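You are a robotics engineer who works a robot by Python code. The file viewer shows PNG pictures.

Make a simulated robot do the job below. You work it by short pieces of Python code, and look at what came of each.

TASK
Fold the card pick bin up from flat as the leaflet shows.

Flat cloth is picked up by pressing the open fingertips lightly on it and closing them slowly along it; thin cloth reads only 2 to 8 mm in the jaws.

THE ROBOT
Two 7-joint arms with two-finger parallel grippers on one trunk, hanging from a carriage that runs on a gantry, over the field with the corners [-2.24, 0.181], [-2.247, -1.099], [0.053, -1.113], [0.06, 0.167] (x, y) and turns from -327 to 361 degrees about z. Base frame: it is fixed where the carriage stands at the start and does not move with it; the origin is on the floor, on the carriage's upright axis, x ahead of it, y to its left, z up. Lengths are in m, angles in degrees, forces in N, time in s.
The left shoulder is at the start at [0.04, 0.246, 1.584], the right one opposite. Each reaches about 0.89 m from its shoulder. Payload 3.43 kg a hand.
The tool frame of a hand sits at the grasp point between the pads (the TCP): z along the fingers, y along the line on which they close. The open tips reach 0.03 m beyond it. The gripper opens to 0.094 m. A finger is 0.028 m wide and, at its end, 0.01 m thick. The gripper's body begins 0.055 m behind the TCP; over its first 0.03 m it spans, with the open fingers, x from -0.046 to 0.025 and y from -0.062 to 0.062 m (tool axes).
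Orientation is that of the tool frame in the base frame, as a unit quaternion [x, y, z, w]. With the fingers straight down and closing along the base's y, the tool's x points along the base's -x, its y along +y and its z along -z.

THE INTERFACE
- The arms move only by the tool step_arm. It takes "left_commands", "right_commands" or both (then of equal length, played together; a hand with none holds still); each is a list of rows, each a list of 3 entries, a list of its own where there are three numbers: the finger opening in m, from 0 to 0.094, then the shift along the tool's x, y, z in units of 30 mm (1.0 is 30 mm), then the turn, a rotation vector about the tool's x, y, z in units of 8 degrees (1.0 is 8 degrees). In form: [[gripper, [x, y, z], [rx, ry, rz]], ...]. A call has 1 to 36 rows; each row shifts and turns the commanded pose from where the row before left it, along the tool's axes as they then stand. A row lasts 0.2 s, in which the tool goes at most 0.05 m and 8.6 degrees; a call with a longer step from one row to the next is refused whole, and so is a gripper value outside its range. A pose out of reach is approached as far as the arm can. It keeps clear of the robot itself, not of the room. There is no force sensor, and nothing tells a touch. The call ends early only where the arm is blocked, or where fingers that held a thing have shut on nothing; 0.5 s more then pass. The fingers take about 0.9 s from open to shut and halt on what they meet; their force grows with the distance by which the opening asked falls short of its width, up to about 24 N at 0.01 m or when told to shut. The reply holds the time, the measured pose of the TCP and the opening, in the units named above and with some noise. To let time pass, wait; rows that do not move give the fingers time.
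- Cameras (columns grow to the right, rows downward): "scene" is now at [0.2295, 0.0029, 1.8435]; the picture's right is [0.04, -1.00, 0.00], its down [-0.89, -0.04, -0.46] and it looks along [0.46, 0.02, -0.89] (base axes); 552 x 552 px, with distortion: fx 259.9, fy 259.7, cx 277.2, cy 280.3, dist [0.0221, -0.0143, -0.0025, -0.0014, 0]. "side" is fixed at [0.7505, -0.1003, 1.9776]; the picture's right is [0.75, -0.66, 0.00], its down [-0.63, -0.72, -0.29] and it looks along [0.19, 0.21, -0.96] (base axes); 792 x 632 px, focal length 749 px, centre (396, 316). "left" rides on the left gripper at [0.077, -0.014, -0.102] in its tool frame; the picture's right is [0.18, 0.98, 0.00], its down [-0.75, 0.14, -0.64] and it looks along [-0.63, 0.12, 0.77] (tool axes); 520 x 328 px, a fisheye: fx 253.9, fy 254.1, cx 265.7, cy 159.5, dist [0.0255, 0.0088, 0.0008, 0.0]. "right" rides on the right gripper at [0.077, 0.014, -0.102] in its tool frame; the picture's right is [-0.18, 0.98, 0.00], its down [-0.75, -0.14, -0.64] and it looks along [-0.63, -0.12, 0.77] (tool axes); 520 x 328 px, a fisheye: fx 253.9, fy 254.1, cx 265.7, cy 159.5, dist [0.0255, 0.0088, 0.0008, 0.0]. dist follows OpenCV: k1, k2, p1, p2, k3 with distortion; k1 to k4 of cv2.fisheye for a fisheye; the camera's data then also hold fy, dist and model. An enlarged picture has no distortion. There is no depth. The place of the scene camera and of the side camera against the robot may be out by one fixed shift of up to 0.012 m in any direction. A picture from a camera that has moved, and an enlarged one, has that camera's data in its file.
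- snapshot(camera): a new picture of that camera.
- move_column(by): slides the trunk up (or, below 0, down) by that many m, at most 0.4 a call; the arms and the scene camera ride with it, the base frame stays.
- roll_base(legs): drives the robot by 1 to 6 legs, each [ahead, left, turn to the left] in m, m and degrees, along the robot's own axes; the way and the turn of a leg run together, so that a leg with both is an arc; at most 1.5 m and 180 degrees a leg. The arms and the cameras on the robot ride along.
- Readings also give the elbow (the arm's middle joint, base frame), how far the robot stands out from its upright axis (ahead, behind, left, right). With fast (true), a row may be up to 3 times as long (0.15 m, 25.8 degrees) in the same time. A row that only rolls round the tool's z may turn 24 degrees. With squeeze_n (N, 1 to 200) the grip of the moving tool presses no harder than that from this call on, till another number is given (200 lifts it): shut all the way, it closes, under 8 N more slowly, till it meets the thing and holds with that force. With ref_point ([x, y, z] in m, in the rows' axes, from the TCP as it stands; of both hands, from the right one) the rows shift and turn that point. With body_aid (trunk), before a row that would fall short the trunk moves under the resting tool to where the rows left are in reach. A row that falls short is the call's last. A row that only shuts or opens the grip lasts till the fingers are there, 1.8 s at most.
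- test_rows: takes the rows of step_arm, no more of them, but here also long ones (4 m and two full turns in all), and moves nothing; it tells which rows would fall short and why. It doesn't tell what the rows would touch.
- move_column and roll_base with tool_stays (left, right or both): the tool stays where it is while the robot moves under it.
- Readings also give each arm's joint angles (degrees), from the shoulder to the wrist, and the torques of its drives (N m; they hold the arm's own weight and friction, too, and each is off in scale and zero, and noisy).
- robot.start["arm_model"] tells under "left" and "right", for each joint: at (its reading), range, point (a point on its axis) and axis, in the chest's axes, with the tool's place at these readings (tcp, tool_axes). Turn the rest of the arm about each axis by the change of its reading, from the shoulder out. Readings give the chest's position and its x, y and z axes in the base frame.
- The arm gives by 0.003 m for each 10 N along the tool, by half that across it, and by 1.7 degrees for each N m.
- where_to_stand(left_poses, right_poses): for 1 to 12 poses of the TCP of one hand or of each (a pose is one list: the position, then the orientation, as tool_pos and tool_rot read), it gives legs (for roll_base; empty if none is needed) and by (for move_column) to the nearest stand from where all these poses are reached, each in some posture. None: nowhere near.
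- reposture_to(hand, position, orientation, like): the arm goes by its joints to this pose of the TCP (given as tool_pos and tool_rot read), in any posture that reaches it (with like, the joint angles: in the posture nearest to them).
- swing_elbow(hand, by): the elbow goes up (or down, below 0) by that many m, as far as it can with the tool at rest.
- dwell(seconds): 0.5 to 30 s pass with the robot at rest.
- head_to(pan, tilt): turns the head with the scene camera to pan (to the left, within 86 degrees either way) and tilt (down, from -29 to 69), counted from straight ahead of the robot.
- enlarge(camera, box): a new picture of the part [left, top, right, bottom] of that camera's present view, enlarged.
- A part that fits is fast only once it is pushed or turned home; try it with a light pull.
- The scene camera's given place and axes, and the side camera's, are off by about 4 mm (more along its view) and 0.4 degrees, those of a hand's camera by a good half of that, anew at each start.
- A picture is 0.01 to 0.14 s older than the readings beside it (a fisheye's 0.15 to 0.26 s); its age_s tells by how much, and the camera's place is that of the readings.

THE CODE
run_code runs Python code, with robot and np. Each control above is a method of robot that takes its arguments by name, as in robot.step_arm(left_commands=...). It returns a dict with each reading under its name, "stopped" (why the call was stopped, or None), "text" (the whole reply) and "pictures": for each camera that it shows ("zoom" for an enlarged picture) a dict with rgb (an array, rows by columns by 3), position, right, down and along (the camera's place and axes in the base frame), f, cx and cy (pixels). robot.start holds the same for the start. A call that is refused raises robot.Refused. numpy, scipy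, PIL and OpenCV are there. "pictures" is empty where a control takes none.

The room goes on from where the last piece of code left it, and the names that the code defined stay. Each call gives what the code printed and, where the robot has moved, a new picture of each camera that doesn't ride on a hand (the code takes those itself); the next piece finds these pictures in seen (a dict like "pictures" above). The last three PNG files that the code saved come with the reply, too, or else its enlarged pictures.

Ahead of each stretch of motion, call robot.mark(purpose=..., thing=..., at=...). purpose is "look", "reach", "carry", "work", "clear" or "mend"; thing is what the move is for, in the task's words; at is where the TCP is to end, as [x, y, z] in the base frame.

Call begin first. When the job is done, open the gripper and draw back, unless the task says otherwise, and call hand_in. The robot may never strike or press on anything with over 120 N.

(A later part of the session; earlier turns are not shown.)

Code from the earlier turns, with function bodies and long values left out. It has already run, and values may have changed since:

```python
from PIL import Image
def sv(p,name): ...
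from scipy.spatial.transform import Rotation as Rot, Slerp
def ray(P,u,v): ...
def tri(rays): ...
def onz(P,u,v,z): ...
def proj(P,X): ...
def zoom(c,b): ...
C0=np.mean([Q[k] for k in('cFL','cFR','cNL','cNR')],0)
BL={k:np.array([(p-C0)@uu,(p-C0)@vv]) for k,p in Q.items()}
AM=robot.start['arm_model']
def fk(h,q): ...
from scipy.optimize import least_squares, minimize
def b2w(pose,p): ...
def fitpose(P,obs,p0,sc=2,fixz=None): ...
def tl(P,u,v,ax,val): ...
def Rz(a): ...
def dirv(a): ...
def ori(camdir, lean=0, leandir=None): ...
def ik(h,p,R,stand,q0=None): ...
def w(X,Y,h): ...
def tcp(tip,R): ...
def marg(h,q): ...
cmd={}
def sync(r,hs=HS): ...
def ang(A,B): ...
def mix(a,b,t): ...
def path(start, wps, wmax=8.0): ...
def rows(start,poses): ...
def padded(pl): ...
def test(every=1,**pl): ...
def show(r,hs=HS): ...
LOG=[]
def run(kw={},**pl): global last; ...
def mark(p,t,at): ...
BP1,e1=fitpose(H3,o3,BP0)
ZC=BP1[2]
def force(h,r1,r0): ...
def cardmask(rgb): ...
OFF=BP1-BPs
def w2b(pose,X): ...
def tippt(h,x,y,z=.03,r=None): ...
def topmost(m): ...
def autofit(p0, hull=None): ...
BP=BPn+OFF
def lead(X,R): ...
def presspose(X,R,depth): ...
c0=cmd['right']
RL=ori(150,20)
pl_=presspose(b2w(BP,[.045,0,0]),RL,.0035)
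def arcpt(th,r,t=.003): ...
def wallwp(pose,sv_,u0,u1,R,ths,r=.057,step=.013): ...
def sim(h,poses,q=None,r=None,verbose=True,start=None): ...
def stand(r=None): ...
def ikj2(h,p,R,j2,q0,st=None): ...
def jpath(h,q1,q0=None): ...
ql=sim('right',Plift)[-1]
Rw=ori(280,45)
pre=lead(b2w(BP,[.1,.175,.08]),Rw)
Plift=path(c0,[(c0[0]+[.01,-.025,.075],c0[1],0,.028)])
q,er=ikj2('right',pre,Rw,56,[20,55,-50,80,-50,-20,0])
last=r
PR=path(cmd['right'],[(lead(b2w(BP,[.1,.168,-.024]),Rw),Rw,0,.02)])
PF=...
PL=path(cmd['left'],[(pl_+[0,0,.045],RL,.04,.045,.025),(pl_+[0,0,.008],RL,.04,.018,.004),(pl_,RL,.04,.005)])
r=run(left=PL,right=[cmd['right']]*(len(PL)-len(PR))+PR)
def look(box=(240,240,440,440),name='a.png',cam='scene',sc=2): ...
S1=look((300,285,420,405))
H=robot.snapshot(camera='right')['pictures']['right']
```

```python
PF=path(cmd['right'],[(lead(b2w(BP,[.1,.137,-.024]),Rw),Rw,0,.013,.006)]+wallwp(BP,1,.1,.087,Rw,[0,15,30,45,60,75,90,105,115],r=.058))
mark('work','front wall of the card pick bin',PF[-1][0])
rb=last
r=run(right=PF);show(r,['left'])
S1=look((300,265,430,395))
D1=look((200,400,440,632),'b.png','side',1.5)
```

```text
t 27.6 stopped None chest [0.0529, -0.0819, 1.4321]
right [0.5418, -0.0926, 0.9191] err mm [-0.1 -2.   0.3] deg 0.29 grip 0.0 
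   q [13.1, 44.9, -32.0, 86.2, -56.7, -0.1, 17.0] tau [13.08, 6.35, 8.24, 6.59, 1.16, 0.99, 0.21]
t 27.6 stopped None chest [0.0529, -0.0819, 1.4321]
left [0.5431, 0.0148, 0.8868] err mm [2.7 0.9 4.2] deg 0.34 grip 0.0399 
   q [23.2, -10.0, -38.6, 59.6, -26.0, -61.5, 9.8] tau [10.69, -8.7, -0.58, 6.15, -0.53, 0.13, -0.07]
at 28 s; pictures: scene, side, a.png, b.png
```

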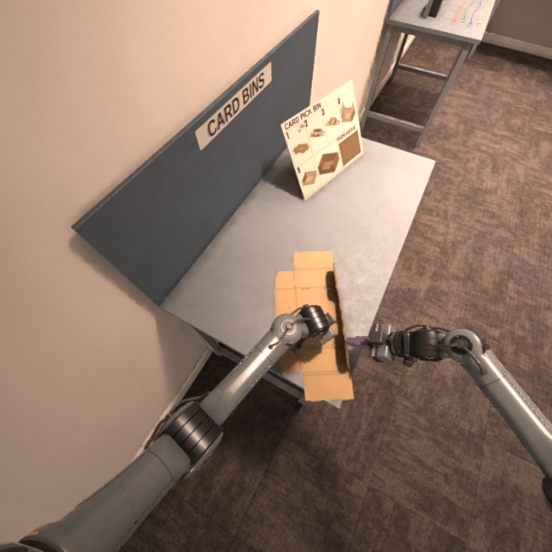

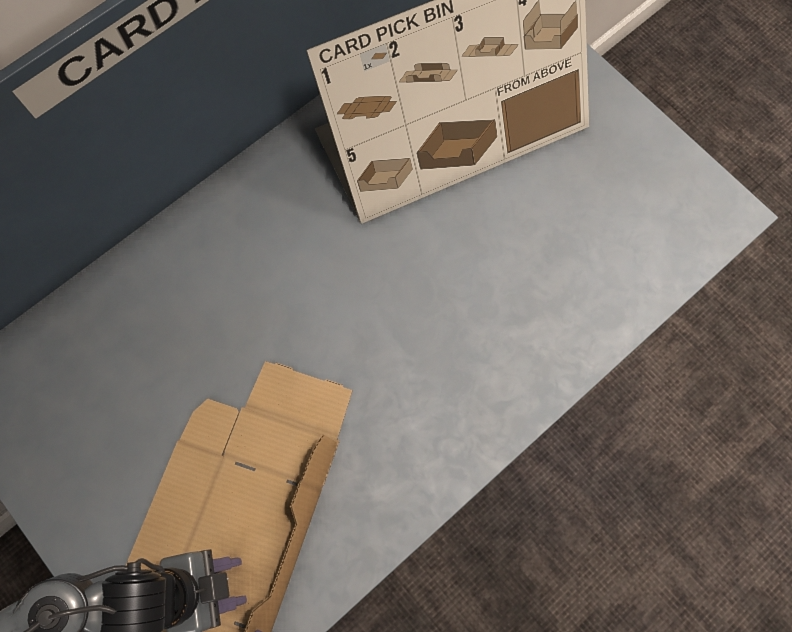

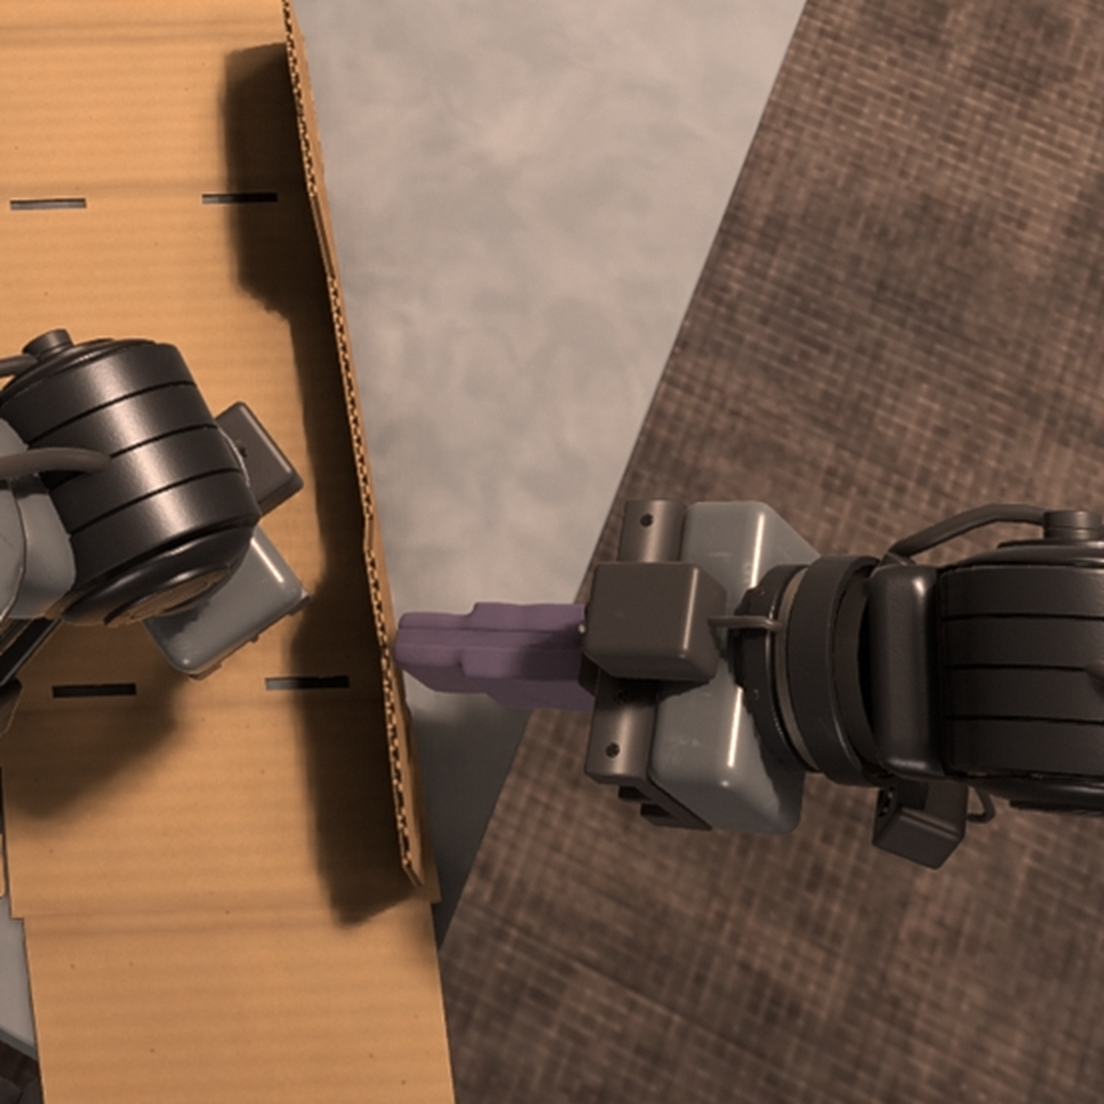

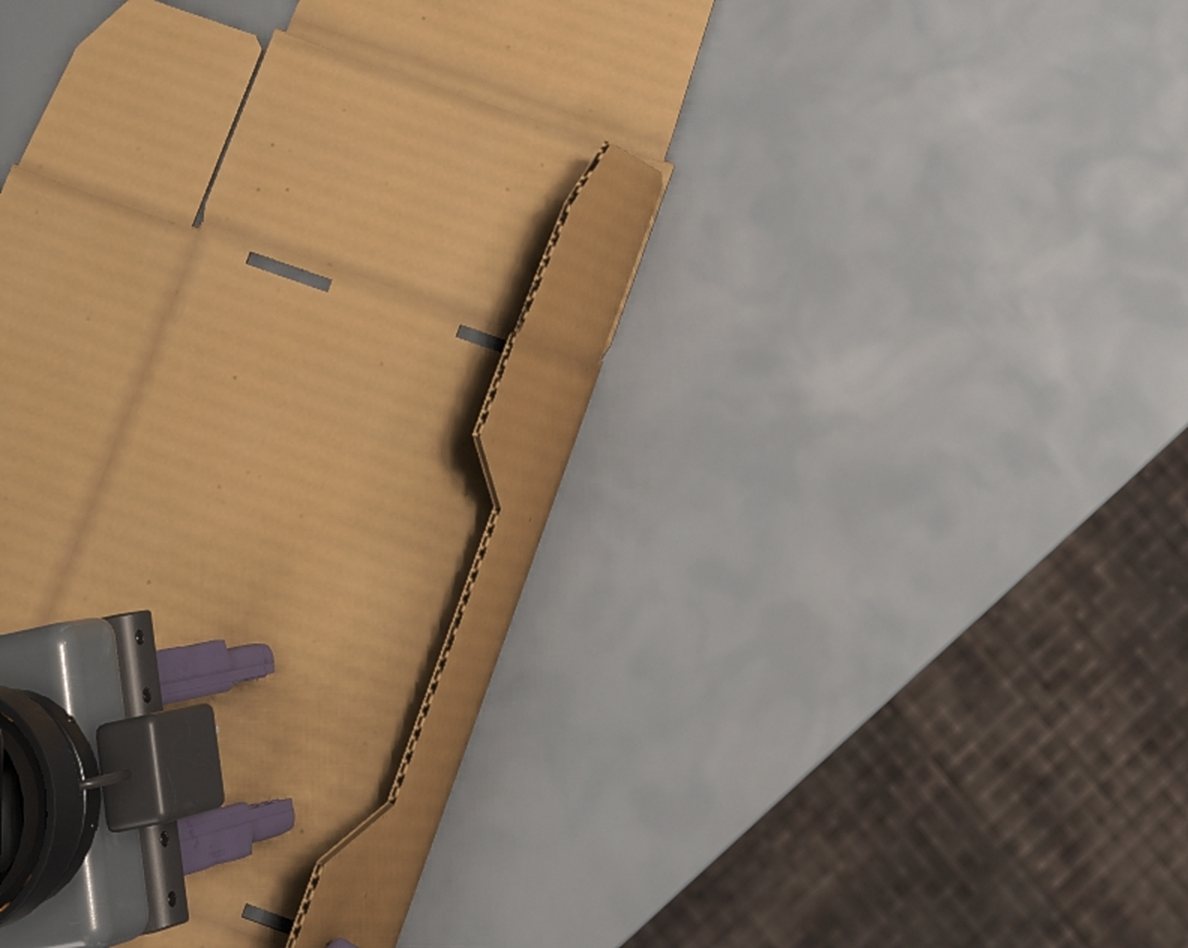

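```python
OFFD=np.append(BP1[:3]-C0,BP1[3]-201.895)
def fixcam(P,off): 
    Q_=dict(P);Q_['position']=np.array(P['position'])+off[:3];return Q_
def px(P,sc,u,v): return (u+.5)/sc-.5,(v+.5)/sc-.5
Sf=fixcam(S1,OFF);Df=fixcam(D1,OFFD)
BPa,e_=fitpose(Sf,{'slotFL':(48,204),'slotFR':(240,198),'slotNL':(94,690),'slotNR':(307,683),'near_out_L':(11,917),'near_out_R':(441,901)},BP);print(BPa,e_)
print(fitpose(Df,{'slotFL':(289,272),'cFL':(197,226),'far_out_L':(274,30),'far_out_R':(674,164),'backF':(13,163)},BP,sc=1.5,fixz=ZC))
for a,b in(((367,547),(318,864)),((370,515),(392,800)),((313,198),(476,433))):
    p,er=tri([ray(Sf,*px(Sf,2,*a)),ray(Df,*px(Df,1.5,*b))]);q_=w2b(BPa,p);print(q_,er,np.degrees(np.arctan2(q_[2],q_[1]-.0765)))
print(w2b(BPa,tippt('right',-.0135,0)))
```

```text
[  0.5909   0.037    0.8514 209.9492] 0.9520333217501644
(array([  0.5896,   0.038 ,   0.8533, 210.1   ]), np.float64(1.5794574868992868))
[0.0708 0.0519 0.0719] 0.00012678816707881237 108.89179396336596
[0.0492 0.0633 0.0398] 8.321322365962677e-05 108.33917035522958
[-0.0695  0.0519  0.0676] 0.0008736998525454955 110.00482499725405
[0.0969 0.0588 0.0559]
at 28 s; pictures: none, as the robot has not moved
```

```python
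BP=np.array([.5903,.0375,ZC,210.0])
PF=path(cmd['right'],wallwp(BP,1,.095,.095,Rw,[124],r=.058,step=.008))
mark('work','front wall of the card pick bin',PF[-1][0])
r=run(right=PF)
Da=fixcam(zoom('side',(200,400,440,632)),OFFD);Sa=fixcam(zoom('scene',(300,265,430,395)),OFF)
PF=path(cmd['right'],wallwp(BP,1,.095,.095,Rw,[105,90,72],r=.06,step=.015))
mark('clear','front wall of the card pick bin',PF[-1][0])
r=run(right=PF)
Sf=fixcam(look((300,265,430,395)),OFF)
Df=fixcam(look((200,400,440,632),'b.png','side',1.5),OFFD)
sv(Da,'c.png')
```

```text
t 28.4 stopped None chest [0.0529, -0.0817, 1.4321]
right [0.5385, -0.0825, 0.9162] err mm [ 1.1 -0.6  1.5] deg 0.26 grip 0.0 
   q [13.2, 43.8, -32.6, 85.9, -56.1, -0.9, 17.0] tau [12.49, 6.23, 7.73, 6.29, 0.87, 0.64, 0.24]
t 30.2 stopped None chest [0.0531, -0.0815, 1.4321]
right [0.5637, -0.1273, 0.9216] err mm [ 0.6 -0.9  0.5] deg 0.18 grip 0.0 
   q [13.6, 47.8, -31.0, 82.8, -58.2, 4.6, 14.7] tau [10.42, 9.36, 7.59, 6.29, 0.0, 0.72, 0.16]
at 30 s; pictures: scene, side, a.png, b.png, c.png
```

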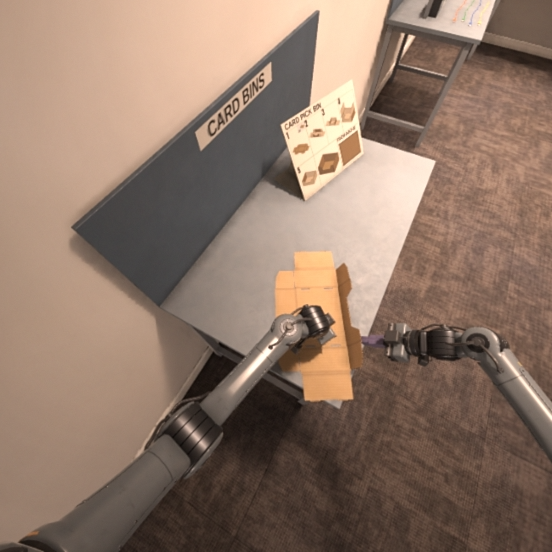

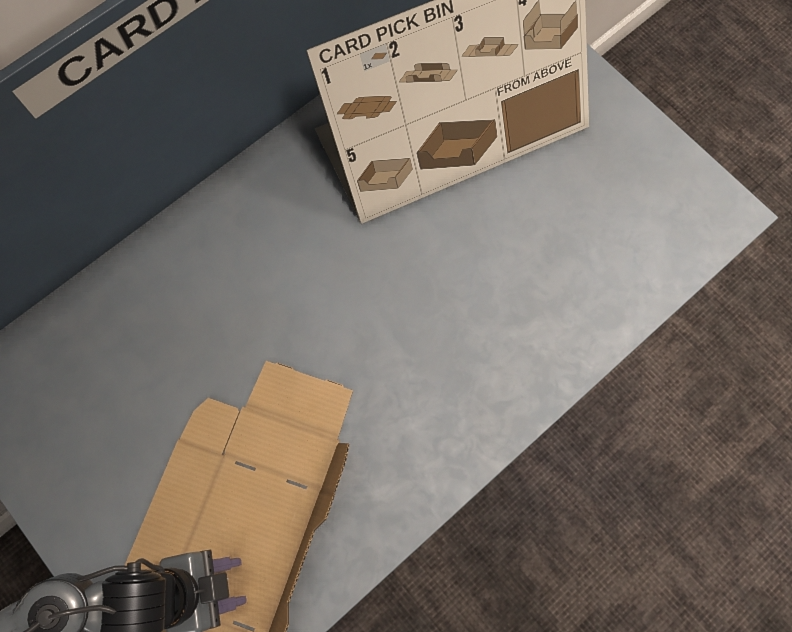

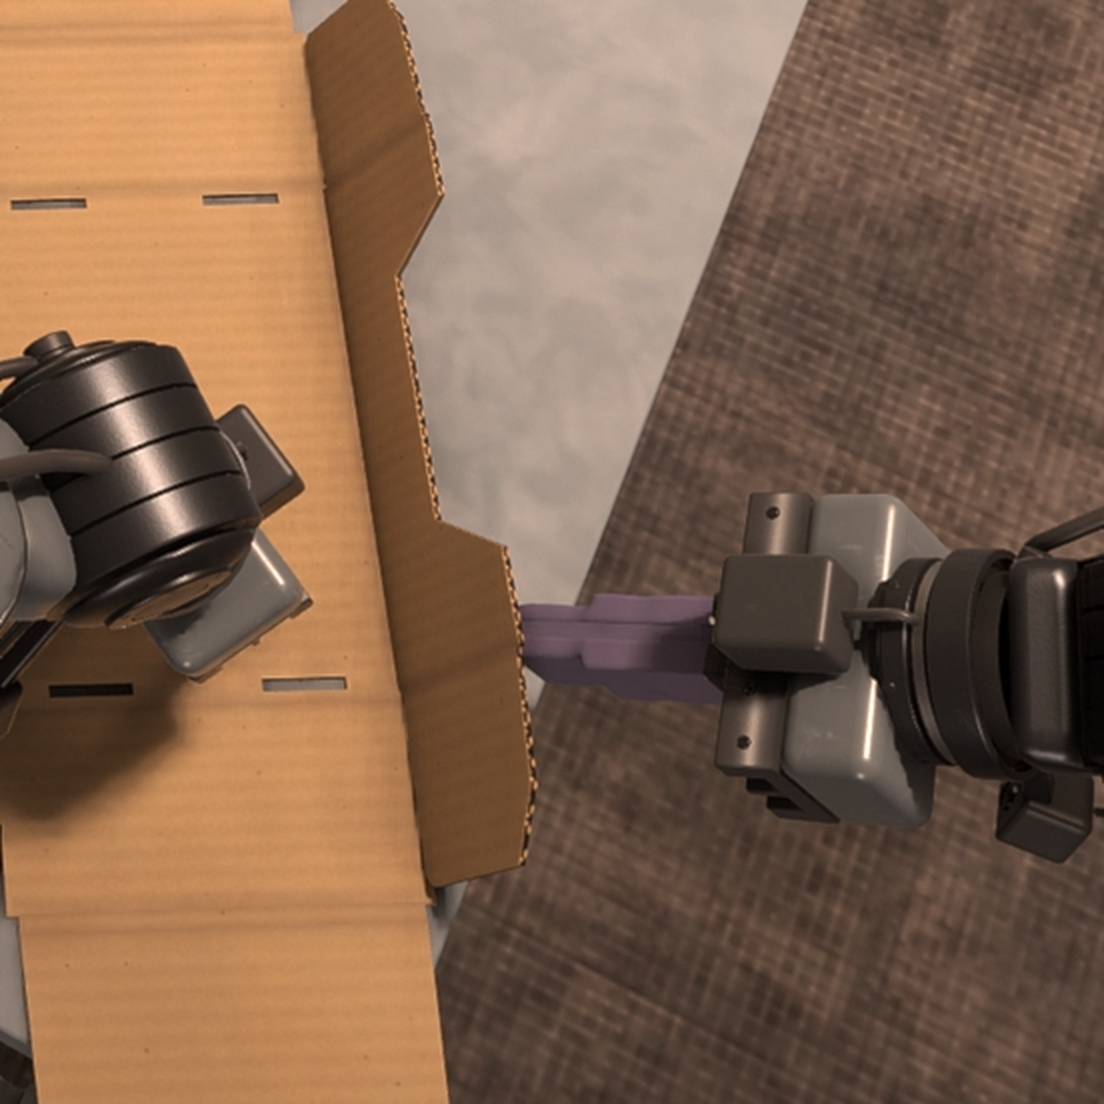

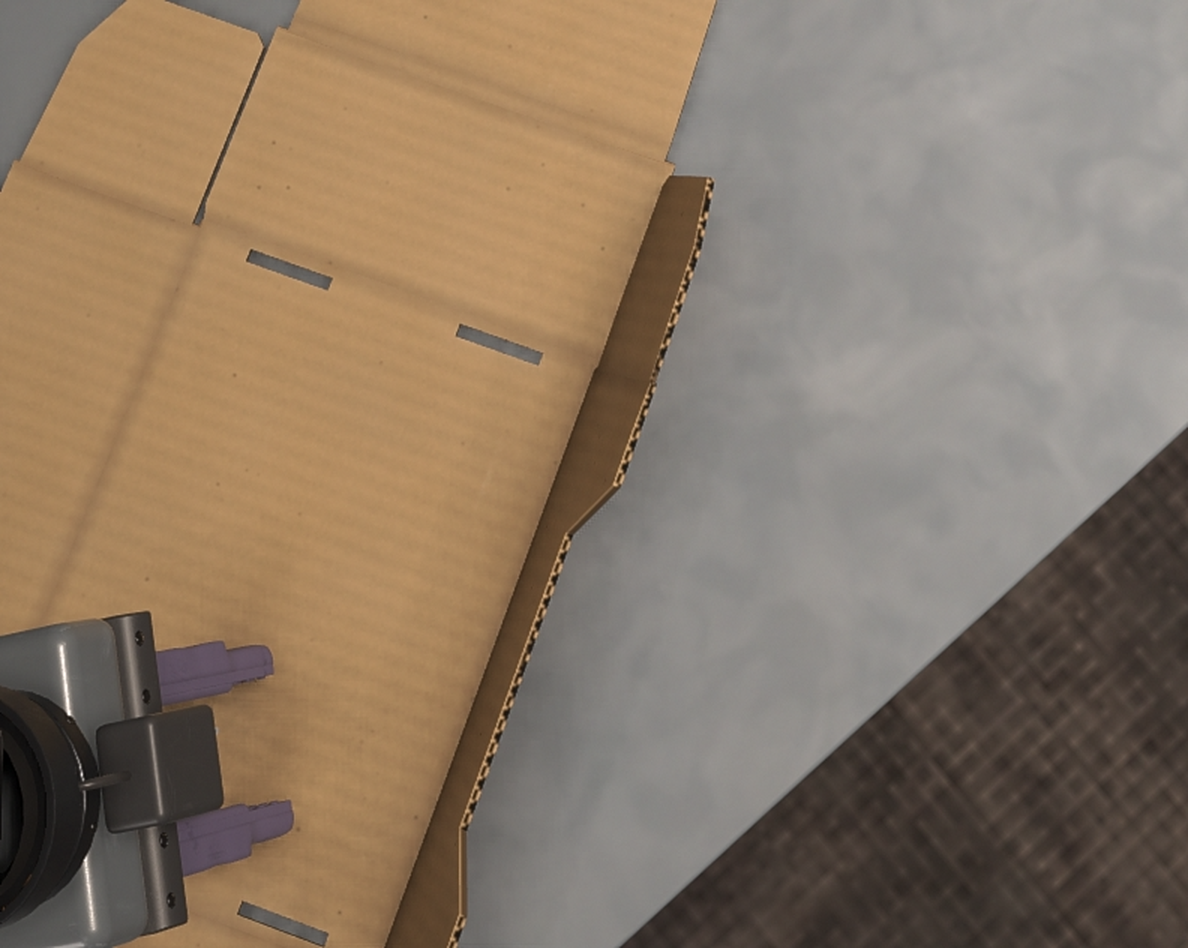

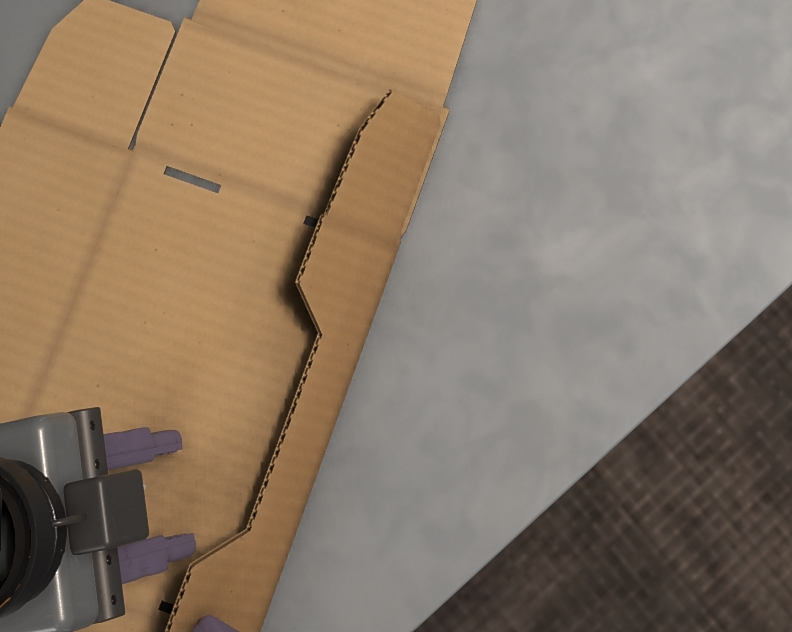

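```python
def wallpt(s,u,r,th,t=0):
    a=np.radians(th);return [u,s*(.0765+r*np.cos(a)+t*np.sin(a)),-.0012+r*np.sin(a)-t*np.cos(a)]
def fitang(P,sc,fn,obs,x0):
    s=least_squares(lambda x:np.concatenate([proj(P,b2w(BP,fn(k,x)))[0]-px(P,sc,*uv) for k,uv in obs]),x0);return s.x.round(1),np.abs(s.fun).max().round(1)
BP,e_=fitpose(Sf,{'slotFL':(49,204),'slotFR':(240,199),'slotNL':(91,690),'slotNR':(304,684),'near_out_L':(7,916)},BP,fixz=ZC);print(BP,e_)
f_=lambda k,x:wallpt(1,k,.0725,x[0])
print(fitang(Da,1,f_,[(-.07,(298,282)),(.07,(189,566))],[120]))
print(fitang(Df,1.5,f_,[(-.07,(618,486)),(.07,(462,914))],[70]),fitang(Sf,2,f_,[(-.07,(440,194)),(.07,(505,547))],[70]))
q_=w2b(BP,tippt('right',-.0135,-.008));print(q_,np.degrees(np.arctan2(q_[2],q_[1]-.078)))
Hh=look((170,60,370,210),'a.png','right',1.5)
look((348,328,380,356),'b.png','scene',1);
```

```text
[  0.5903   0.0379   0.8533 209.5766] 0.903156742401606
(array([119.6]), np.float64(2.2))
(array([69.1]), np.float64(0.6)) (array([68.8]), np.float64(0.9))
[0.0868 0.1042 0.0567] 65.15324021640306
at 30 s; pictures: a.png, b.png
```

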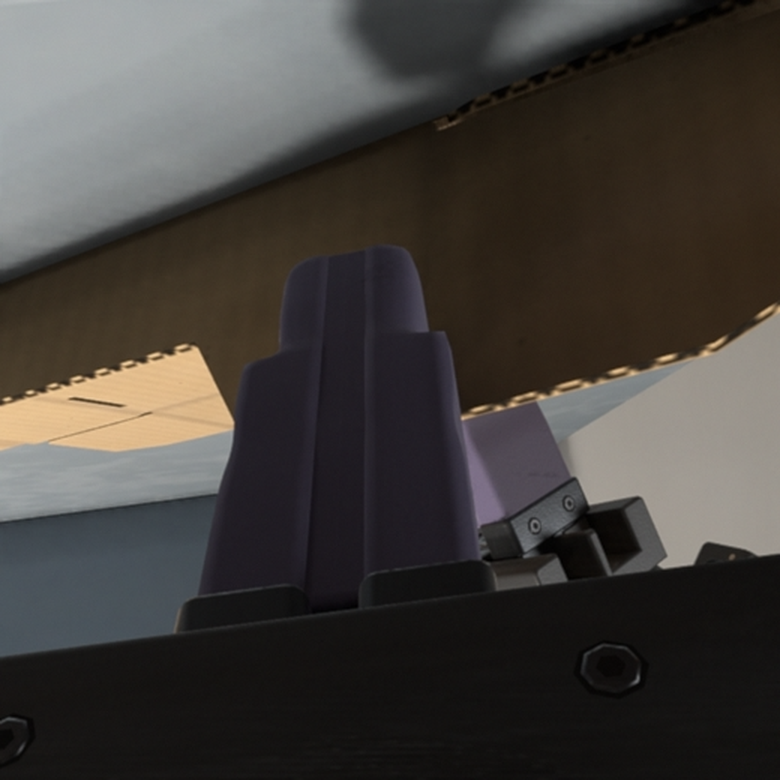

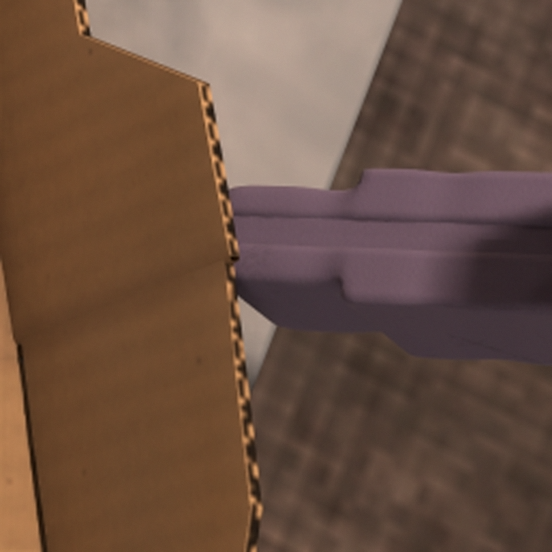

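```python
TIPC=np.array([[sx*.013,sy*.008,.0295] for sx in(-1,1) for sy in(-1,1)])
def pushpose(X,n,R,g=0):
    # TCP such that the fingertips touch the plane through X (outward normal n) about at X
    Cn=TIPC.copy();Cn[:,1]+=np.sign(Cn[:,1])*g/2
    Cn=Cn@R.T;d_=Cn@n;wt=np.exp(-(d_-d_.min())/.006);c_=(Cn*wt[:,None]).sum(0)/wt.sum()
    return X-c_+n*(c_@n-d_.min())
def wallwp2(pose,s,u,R,ths,r=.058,step=.013):
    o=[]
    for th in ths:
        a=np.radians(th);n=Rz(pose[3])@[0,s*np.sin(a),-np.cos(a)]
        o.append((pushpose(b2w(pose,wallpt(s,u,r,th,.0015)),n,R),R,0,step,.006))
    return o
PF=path(cmd['right'],wallwp2(BP,1,.088,Rw,[85,100,115,130,140,149]))
cl=cmd['left'];PL=[(cl[0],cl[1],0.)]*len(PF)
test(left=PL,right=PF)
print(w2b(BP,tippt('left',0,0)),[w2b(BP,tippt('left',-.0135,sy*.017,z)) for sy in(-1,1) for z in (.01,-.01)],wallpt(1,.07,.0725,149))
```

```text
7 rows: every row is in reach
[0.0477 0.0055 0.0053] [array([0.0595, 0.0191, 0.0287]), array([0.063 , 0.0132, 0.0475]), array([0.0301, 0.0019, 0.0288]), array([ 0.0336, -0.004 ,  0.0476])] [0.07, np.float64(0.01435537069909687), np.float64(0.03614026043097894)]
at 30 s; pictures: scene, side
```

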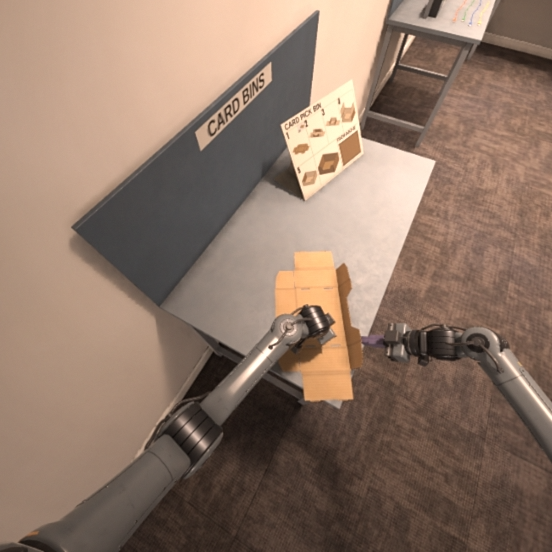

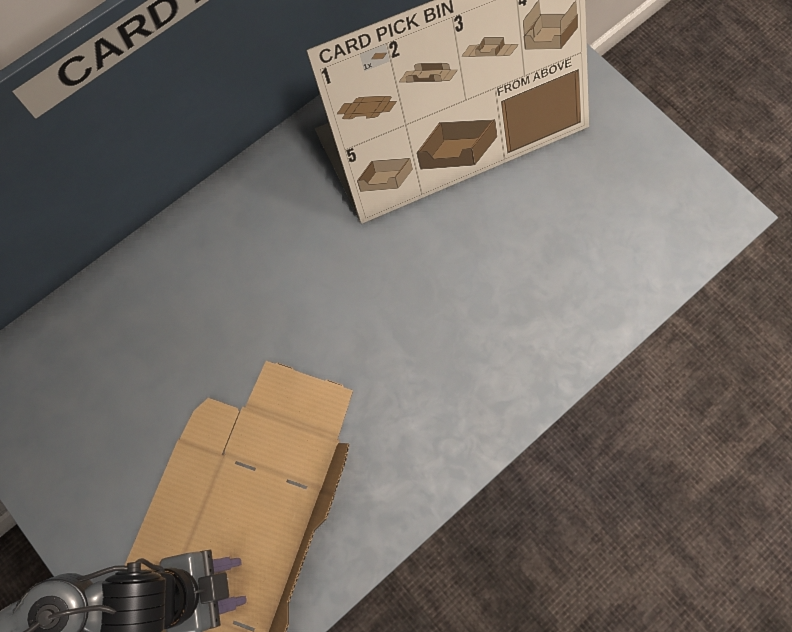

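```python
PF=path(cmd['right'],wallwp2(BP,1,.088,Rw,[85,100,115,130,140,149],step=.009));PL=[(cl[0],cl[1],0.)]*len(PF)
mark('work','front wall of the card pick bin',PF[-1][0])
r=run(left=PL,right=PF+[PF[-1]]*2)
Da=fixcam(zoom('side',(200,400,440,632)),OFFD);Sa=fixcam(zoom('scene',(300,265,430,395)),OFF)
PF=path(cmd['right'],wallwp2(BP,1,.088,Rw,[130,110],r=.06,step=.016)+wallwp2(BP,1,.088,Rw,[80],r=.068,step=.02)+wallwp2(BP,1,.08,Rw,[76],r=.11,step=.025))
mark('clear','front wall of the card pick bin',PF[-1][0])
r=run(right=PF)
Sf=fixcam(look((300,265,430,395)),OFF)
Df=fixcam(look((200,400,440,632),'b.png','side',1.5),OFFD)
sv(Da,'c.png')
```

```text
t 32.7 stopped None chest [0.0531, -0.0821, 1.4321]
left [0.5405, 0.0134, 0.8861] err mm [ 0.1 -0.5  3.5] deg 0.3 grip 0.0 
   q [22.9, -9.8, -38.7, 60.0, -26.0, -61.8, 9.9] tau [12.23, -8.61, 0.12, 5.91, -0.02, 0.64, -0.07]
right [0.535, -0.0499, 0.9129] err mm [ 2.3 -3.6  1.7] deg 0.44 grip 0.0 
   q [15.5, 40.0, -34.7, 85.0, -55.2, -4.6, 18.0] tau [11.65, 2.29, 5.68, 8.51, 0.22, 1.79, 0.15]
t 34.6 stopped None chest [0.0528, -0.0815, 1.432]
right [0.5821, -0.1221, 0.9698] err mm [ 0.4  0.8 -0.3] deg 0.12 grip 0.0 
   q [17.0, 50.1, -29.1, 87.1, -62.5, 4.4, 20.4] tau [12.87, 9.56, 8.67, 5.42, 0.39, 0.75, 0.12]
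at 35 s; pictures: scene, side, a.png, b.png, c.png
```

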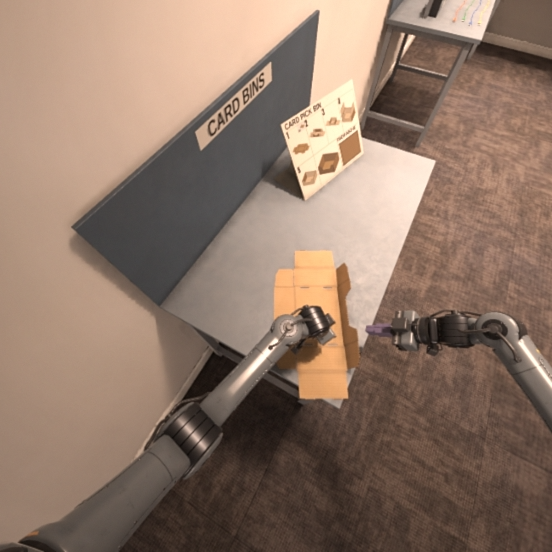

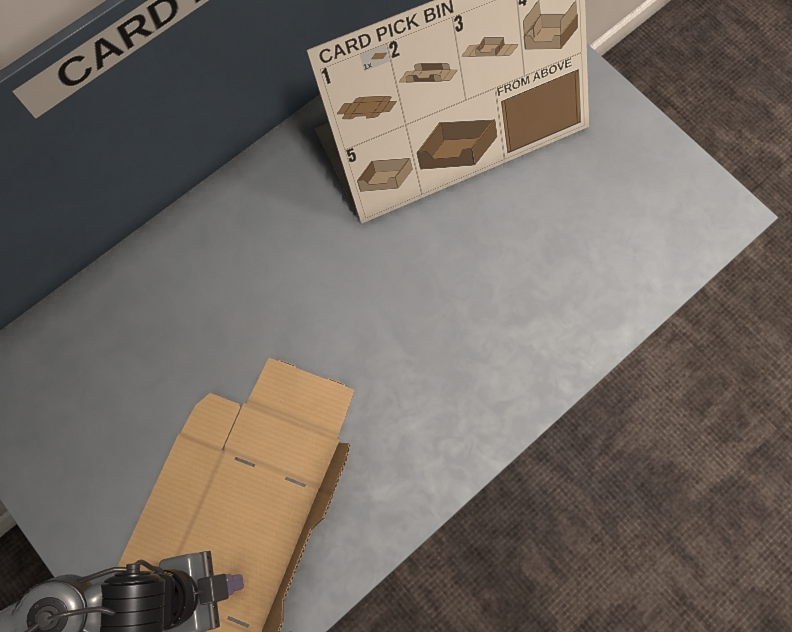

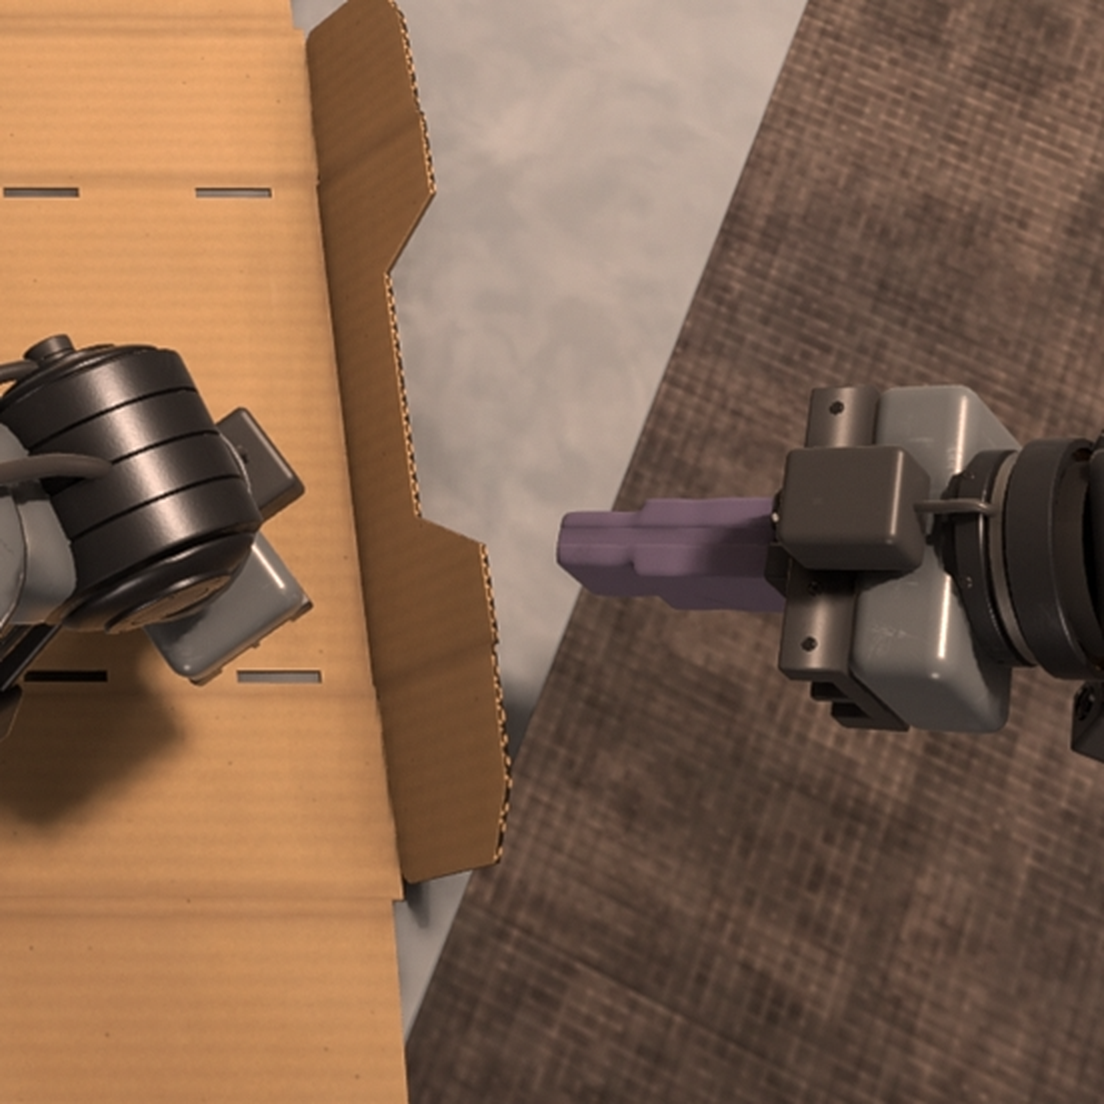

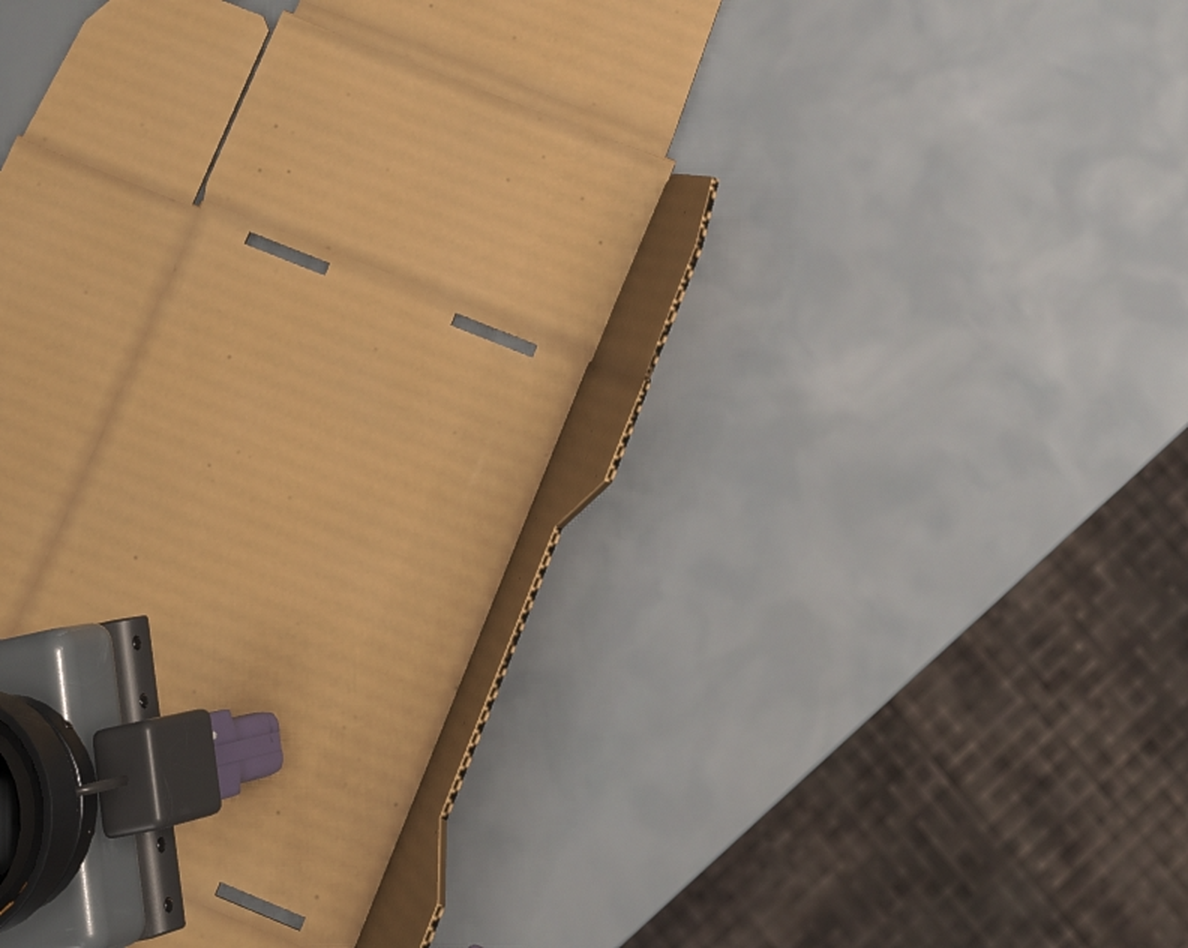

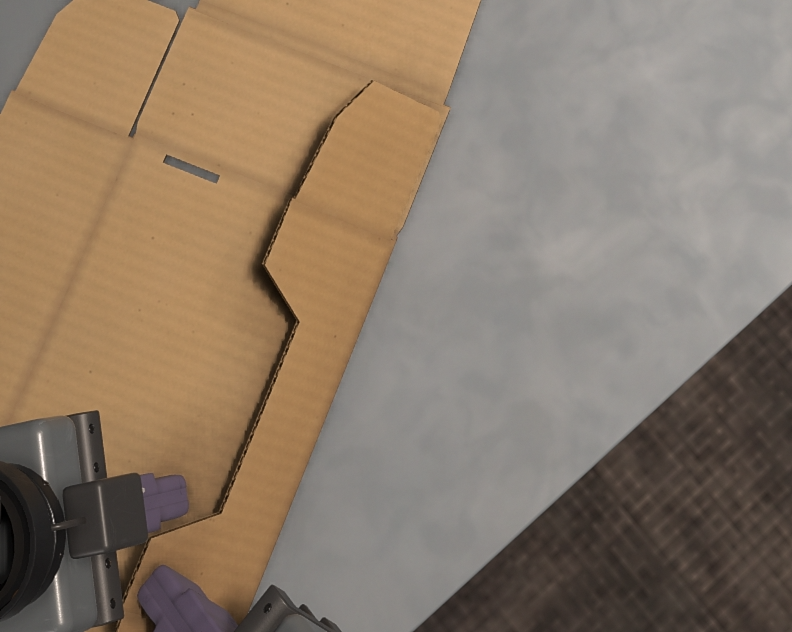

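```python
BP,e_=fitpose(Sf,{'slotFL':(41,192),'slotFR':(233,192),'slotNL':(66,676),'slotNR':(279,677),'near_out_R':(402,900)},BP,fixz=ZC);print(BP,e_)
print(fitpose(Df,{'slotFL':(287,253),'slotFR':(494,335),'slotNR':(260,906),'cFL':(197,205),'far_out_L':(283,11),'backF':(17,135)},BP,sc=1.5,fixz=ZC))
print(fitang(Da,1,f_,[(-.07,(263,264)),(.07,(148,538))],[120]))
print(fitang(Df,1.5,f_,[(-.07,(609,481)),(.07,(440,906))],[70]),fitang(Sf,2,f_,[(-.07,(433,191)),(.07,(483,544))],[70]))
```

```text
[  0.5902   0.0451   0.8533 207.7935] 1.1137886186711938
(array([  0.5897,   0.0462,   0.8533, 207.8475]), np.float64(1.2703964309142037))
(array([137.7]), np.float64(1.2))
(array([68.3]), np.float64(0.5)) (array([68.1]), np.float64(0.9))
at 35 s; pictures: none, as the robot has not moved
```

```python
def Greg(h,q):
    p,R,pts,axs=fk(h,q);locs=[(pts[3],3),(pts[4],4),(pts[5],5),(p,7)]
    A=np.zeros((7,5))
    for k,(x,n) in enumerate(locs):
        for i in range(n): A[i,k]=np.cross(axs[i],x-pts[i])[2]
    for i in range(7): A[i,4]=np.cross(axs[i],R[:,0])[2]
    return A
for i,l in enumerate(LOG): print(i,l['time'],l['right_joint torques'])
free=[robot.start,LOG[0],LOG[6],LOG[7],LOG[12],{'right_joint angles':[11.1,55.9,-27.1,81.9,-61.3,13.0,12.4],'right_joint torques':[11.24,12.2,8.49,4.43,0.11,0.74,0.09]}]
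Wt=np.array([1,1,1.5,1.5,4,4,4])
A=np.vstack([Greg('right',l['right_joint angles'])*Wt[:,None] for l in free]);b=np.concatenate([np.array(l['right_joint torques'])*Wt for l in free])
GM=np.linalg.lstsq(A,b,rcond=None)[0];print(GM,((A@GM-b).reshape(-1,7)/Wt).round(2))
def F_est(h,l):
    q=l[h+'_joint angles'];p,R,pts,axs=fk(h,q);J=np.cross(axs,p+R[:,2]*.03-pts);dt=np.array(l[h+'_joint torques'])-Greg(h,q)@GM
    return np.array(l['chest axes']).T@np.linalg.lstsq(J*Wt[:,None],dt*Wt,rcond=None)[0]
for i,th in((8,109),(9,120),(10,69),(11,138),(12,70)):
    F=Rz(BP[3]).T@F_est('right',LOG[i]);a=np.radians(th);print(th,F.round(1),'normal',round(F@[0,-np.sin(a),np.cos(a)],1))
for i in (1,2,3,4,5): print('drag',F_est('right',LOG[i]).round(1))
Df=fixcam(look((200,400,440,632),'b.png','side',1.5),OFFD)
```

```text
0 5.9 [20.4, -3.65, 1.11, 9.54, 0.06, 0.38, 0.14]
1 6.7 [18.21, -3.55, 1.06, 7.0, -0.07, 0.39, 0.16]
2 7.9 [15.37, -3.01, 0.71, 9.25, 0.1, 0.19, 0.08]
3 10.7 [-2.39, 0.48, -0.1, 6.47, -0.2, -0.49, 0.1]
4 13.8 [18.95, -1.2, 2.26, 7.12, 0.09, 0.07, 0.09]
5 15.8 [11.34, -3.25, 1.06, 7.69, -0.13, -0.18, 0.1]
6 17.8 [11.35, -3.31, -0.49, 9.0, -0.17, -0.1, 0.19]
7 24.5 [11.42, 11.39, 7.24, 4.35, -0.11, 0.62, 0.2]
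8 27.6 [13.08, 6.35, 8.24, 6.59, 1.16, 0.99, 0.21]
9 28.4 [12.49, 6.23, 7.73, 6.29, 0.87, 0.64, 0.24]
10 30.2 [10.42, 9.36, 7.59, 6.29, 0.0, 0.72, 0.16]
11 32.7 [11.65, 2.29, 5.68, 8.51, 0.22, 1.79, 0.15]
12 34.6 [12.87, 9.56, 8.67, 5.42, 0.39, 0.75, 0.12]
[19.5817 22.9735  1.9312  5.638   0.0859] [[ 0.09  0.79 -0.69 -0.25  0.11 -0.   -0.16]
 [ 0.35  0.79 -0.7  -0.61  0.08  0.02 -0.14]
 [ 0.47  0.35 -0.33  0.15  0.15  0.07 -0.19]
 [ 1.36 -0.88 -0.8  -0.08  0.06  0.08 -0.2 ]
 [ 0.47 -0.11 -0.29  0.16 -0.01 -0.1  -0.12]
 [ 0.58 -0.1  -0.03  0.22  0.12 -0.06 -0.09]]
109 [-3.2 -2.6 -0.9] normal 2.7
120 [-2.5 -1.9 -2.1] normal 2.7
69 [ 1.2 -0.3 -0.1] normal 0.3
138 [-0.  -6.8 -0.8] normal 5.1
70 [0.2 0.2 0.4] normal -0.1
drag [ 2.3  2.2 -6.6]
drag [-1.1 -0.7 -0.4]
drag [-2.8 -1.7 -4.8]
drag [ 0.7  0.4 -4.1]
drag [-0.9 -0.5 -2.8]
at 35 s; pictures: b.png
```

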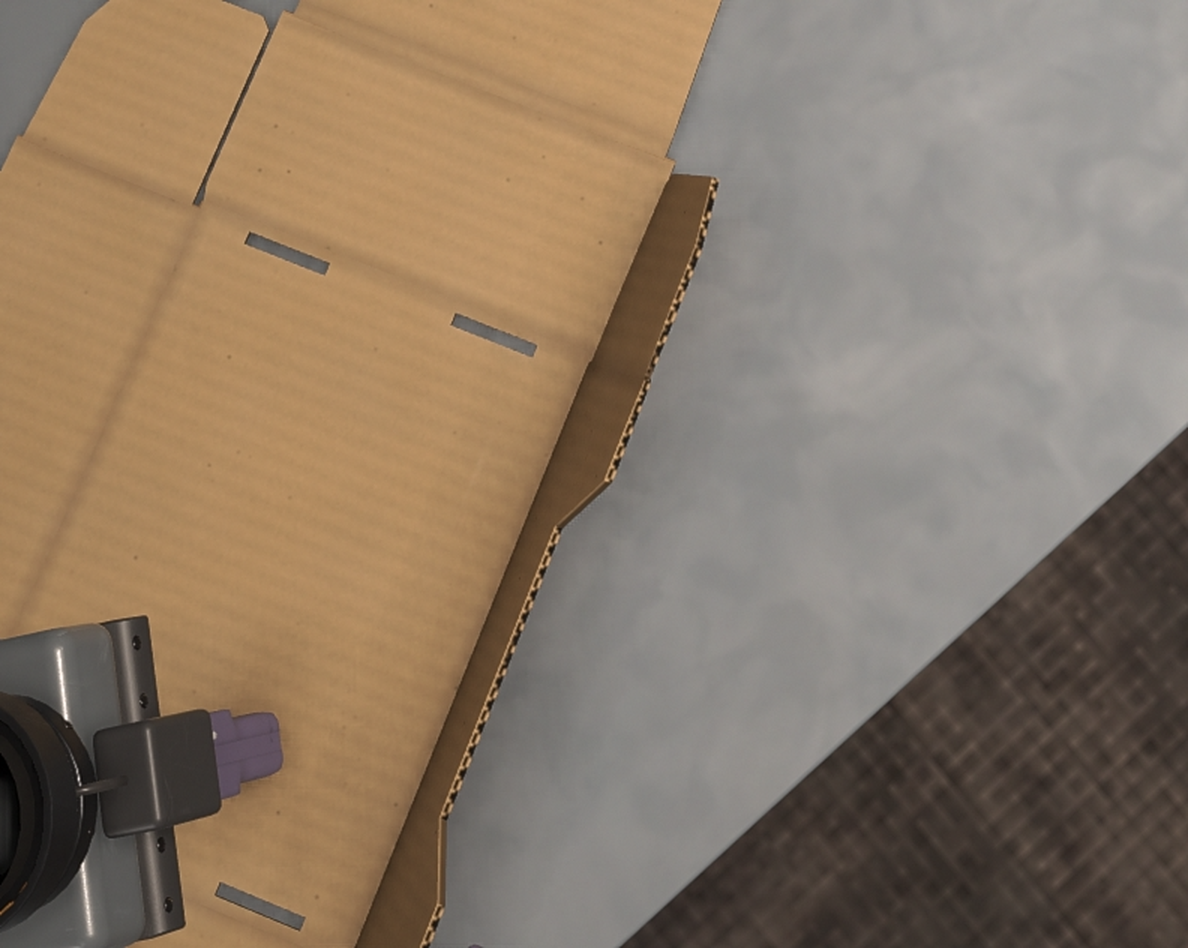

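```python
BT=np.array([.478,.05,ZC,296.])
def wallgrip(pose,s,u,r,th,cam):
    R=ori(pose[3]+cam,90-th,pose[3]+90*s);return tcp(b2w(pose,wallpt(s,u,r,th)),R),R
g0,Rg=wallgrip(BP,1,-.005,.014,68.2,0);ga,_=wallgrip(BP,1,-.005,.095,68.2,0)
PR=path(cmd['right'],[(ga,Rg,.03,.04,.015),(g0,Rg,.03,.02)])
RwL=ori(190,45);cl=cmd['left']
hov=lead(b2w(BT,[-.088,-.185,.05]),RwL)
PL=path(cl,[(cl[0]+[-.01,.005,.05],cl[1],0,.03,.025),(hov,RwL,0,.04)])
def carry(p0,p1,n,u=-.005):
    o=[]
    for k in range(1,n+1):
        t=k/n;ps=p0+(p1-p0)*t;ps[2]+=.002*min(1,k/2);th=68.2+(94-68.2)*t
        p,R=wallgrip(ps,1,u,.014,th,0);o.append((p,R,0.))
    return o
PC=carry(BP,BT,15)
test(left=PL,right=PR+[(g0,Rg,0.)]+PC)
```

```text
30 rows: every row is in reach
at 35 s; pictures: scene, side
```

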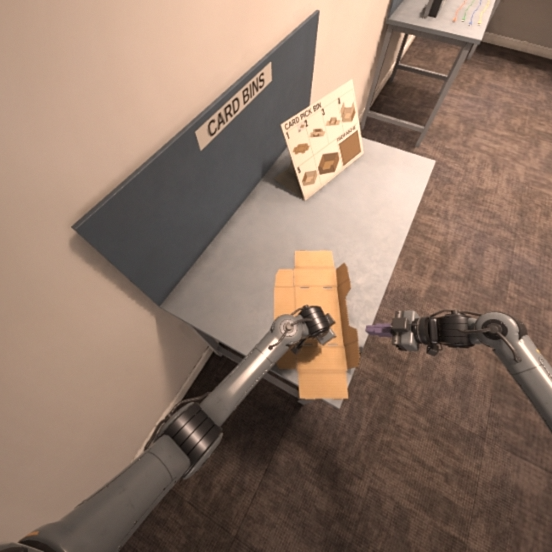

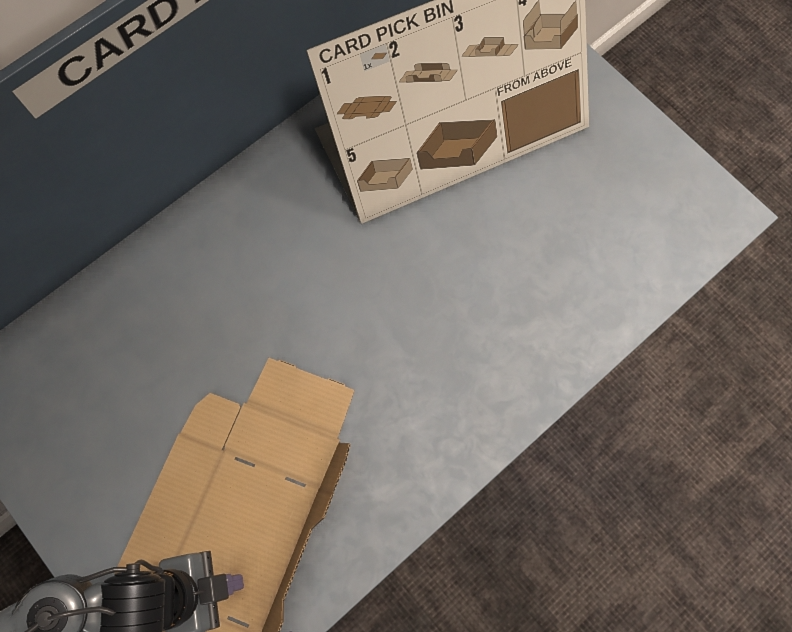

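```python
mark('reach','front wall of the card pick bin',g0)
r=run(left=PL,right=PR)
Hh=look((150,50,390,220),'a.png','right',1.5)
```

```text
t 38.5 stopped None chest [0.0529, -0.0834, 1.4313]
left [0.2425, 0.042, 0.9118] err mm [-0.4 -0.7 -3.2] deg 0.19 grip 0.0 
   q [1.8, 27.2, -95.2, 110.3, 72.2, -42.7, 9.3] tau [1.49, -0.7, 0.5, 7.9, 0.21, 0.74, -0.11]
right [0.6378, -0.0348, 0.8927] err mm [-0.1 -0.1 -0.2] deg 0.31 grip 0.0291 
   q [48.9, 25.6, -57.4, 46.1, -69.1, -10.9, 91.3] tau [20.24, 1.99, 6.48, 4.5, -0.03, 0.35, 0.14]
at 39 s; pictures: scene, side, a.png
```

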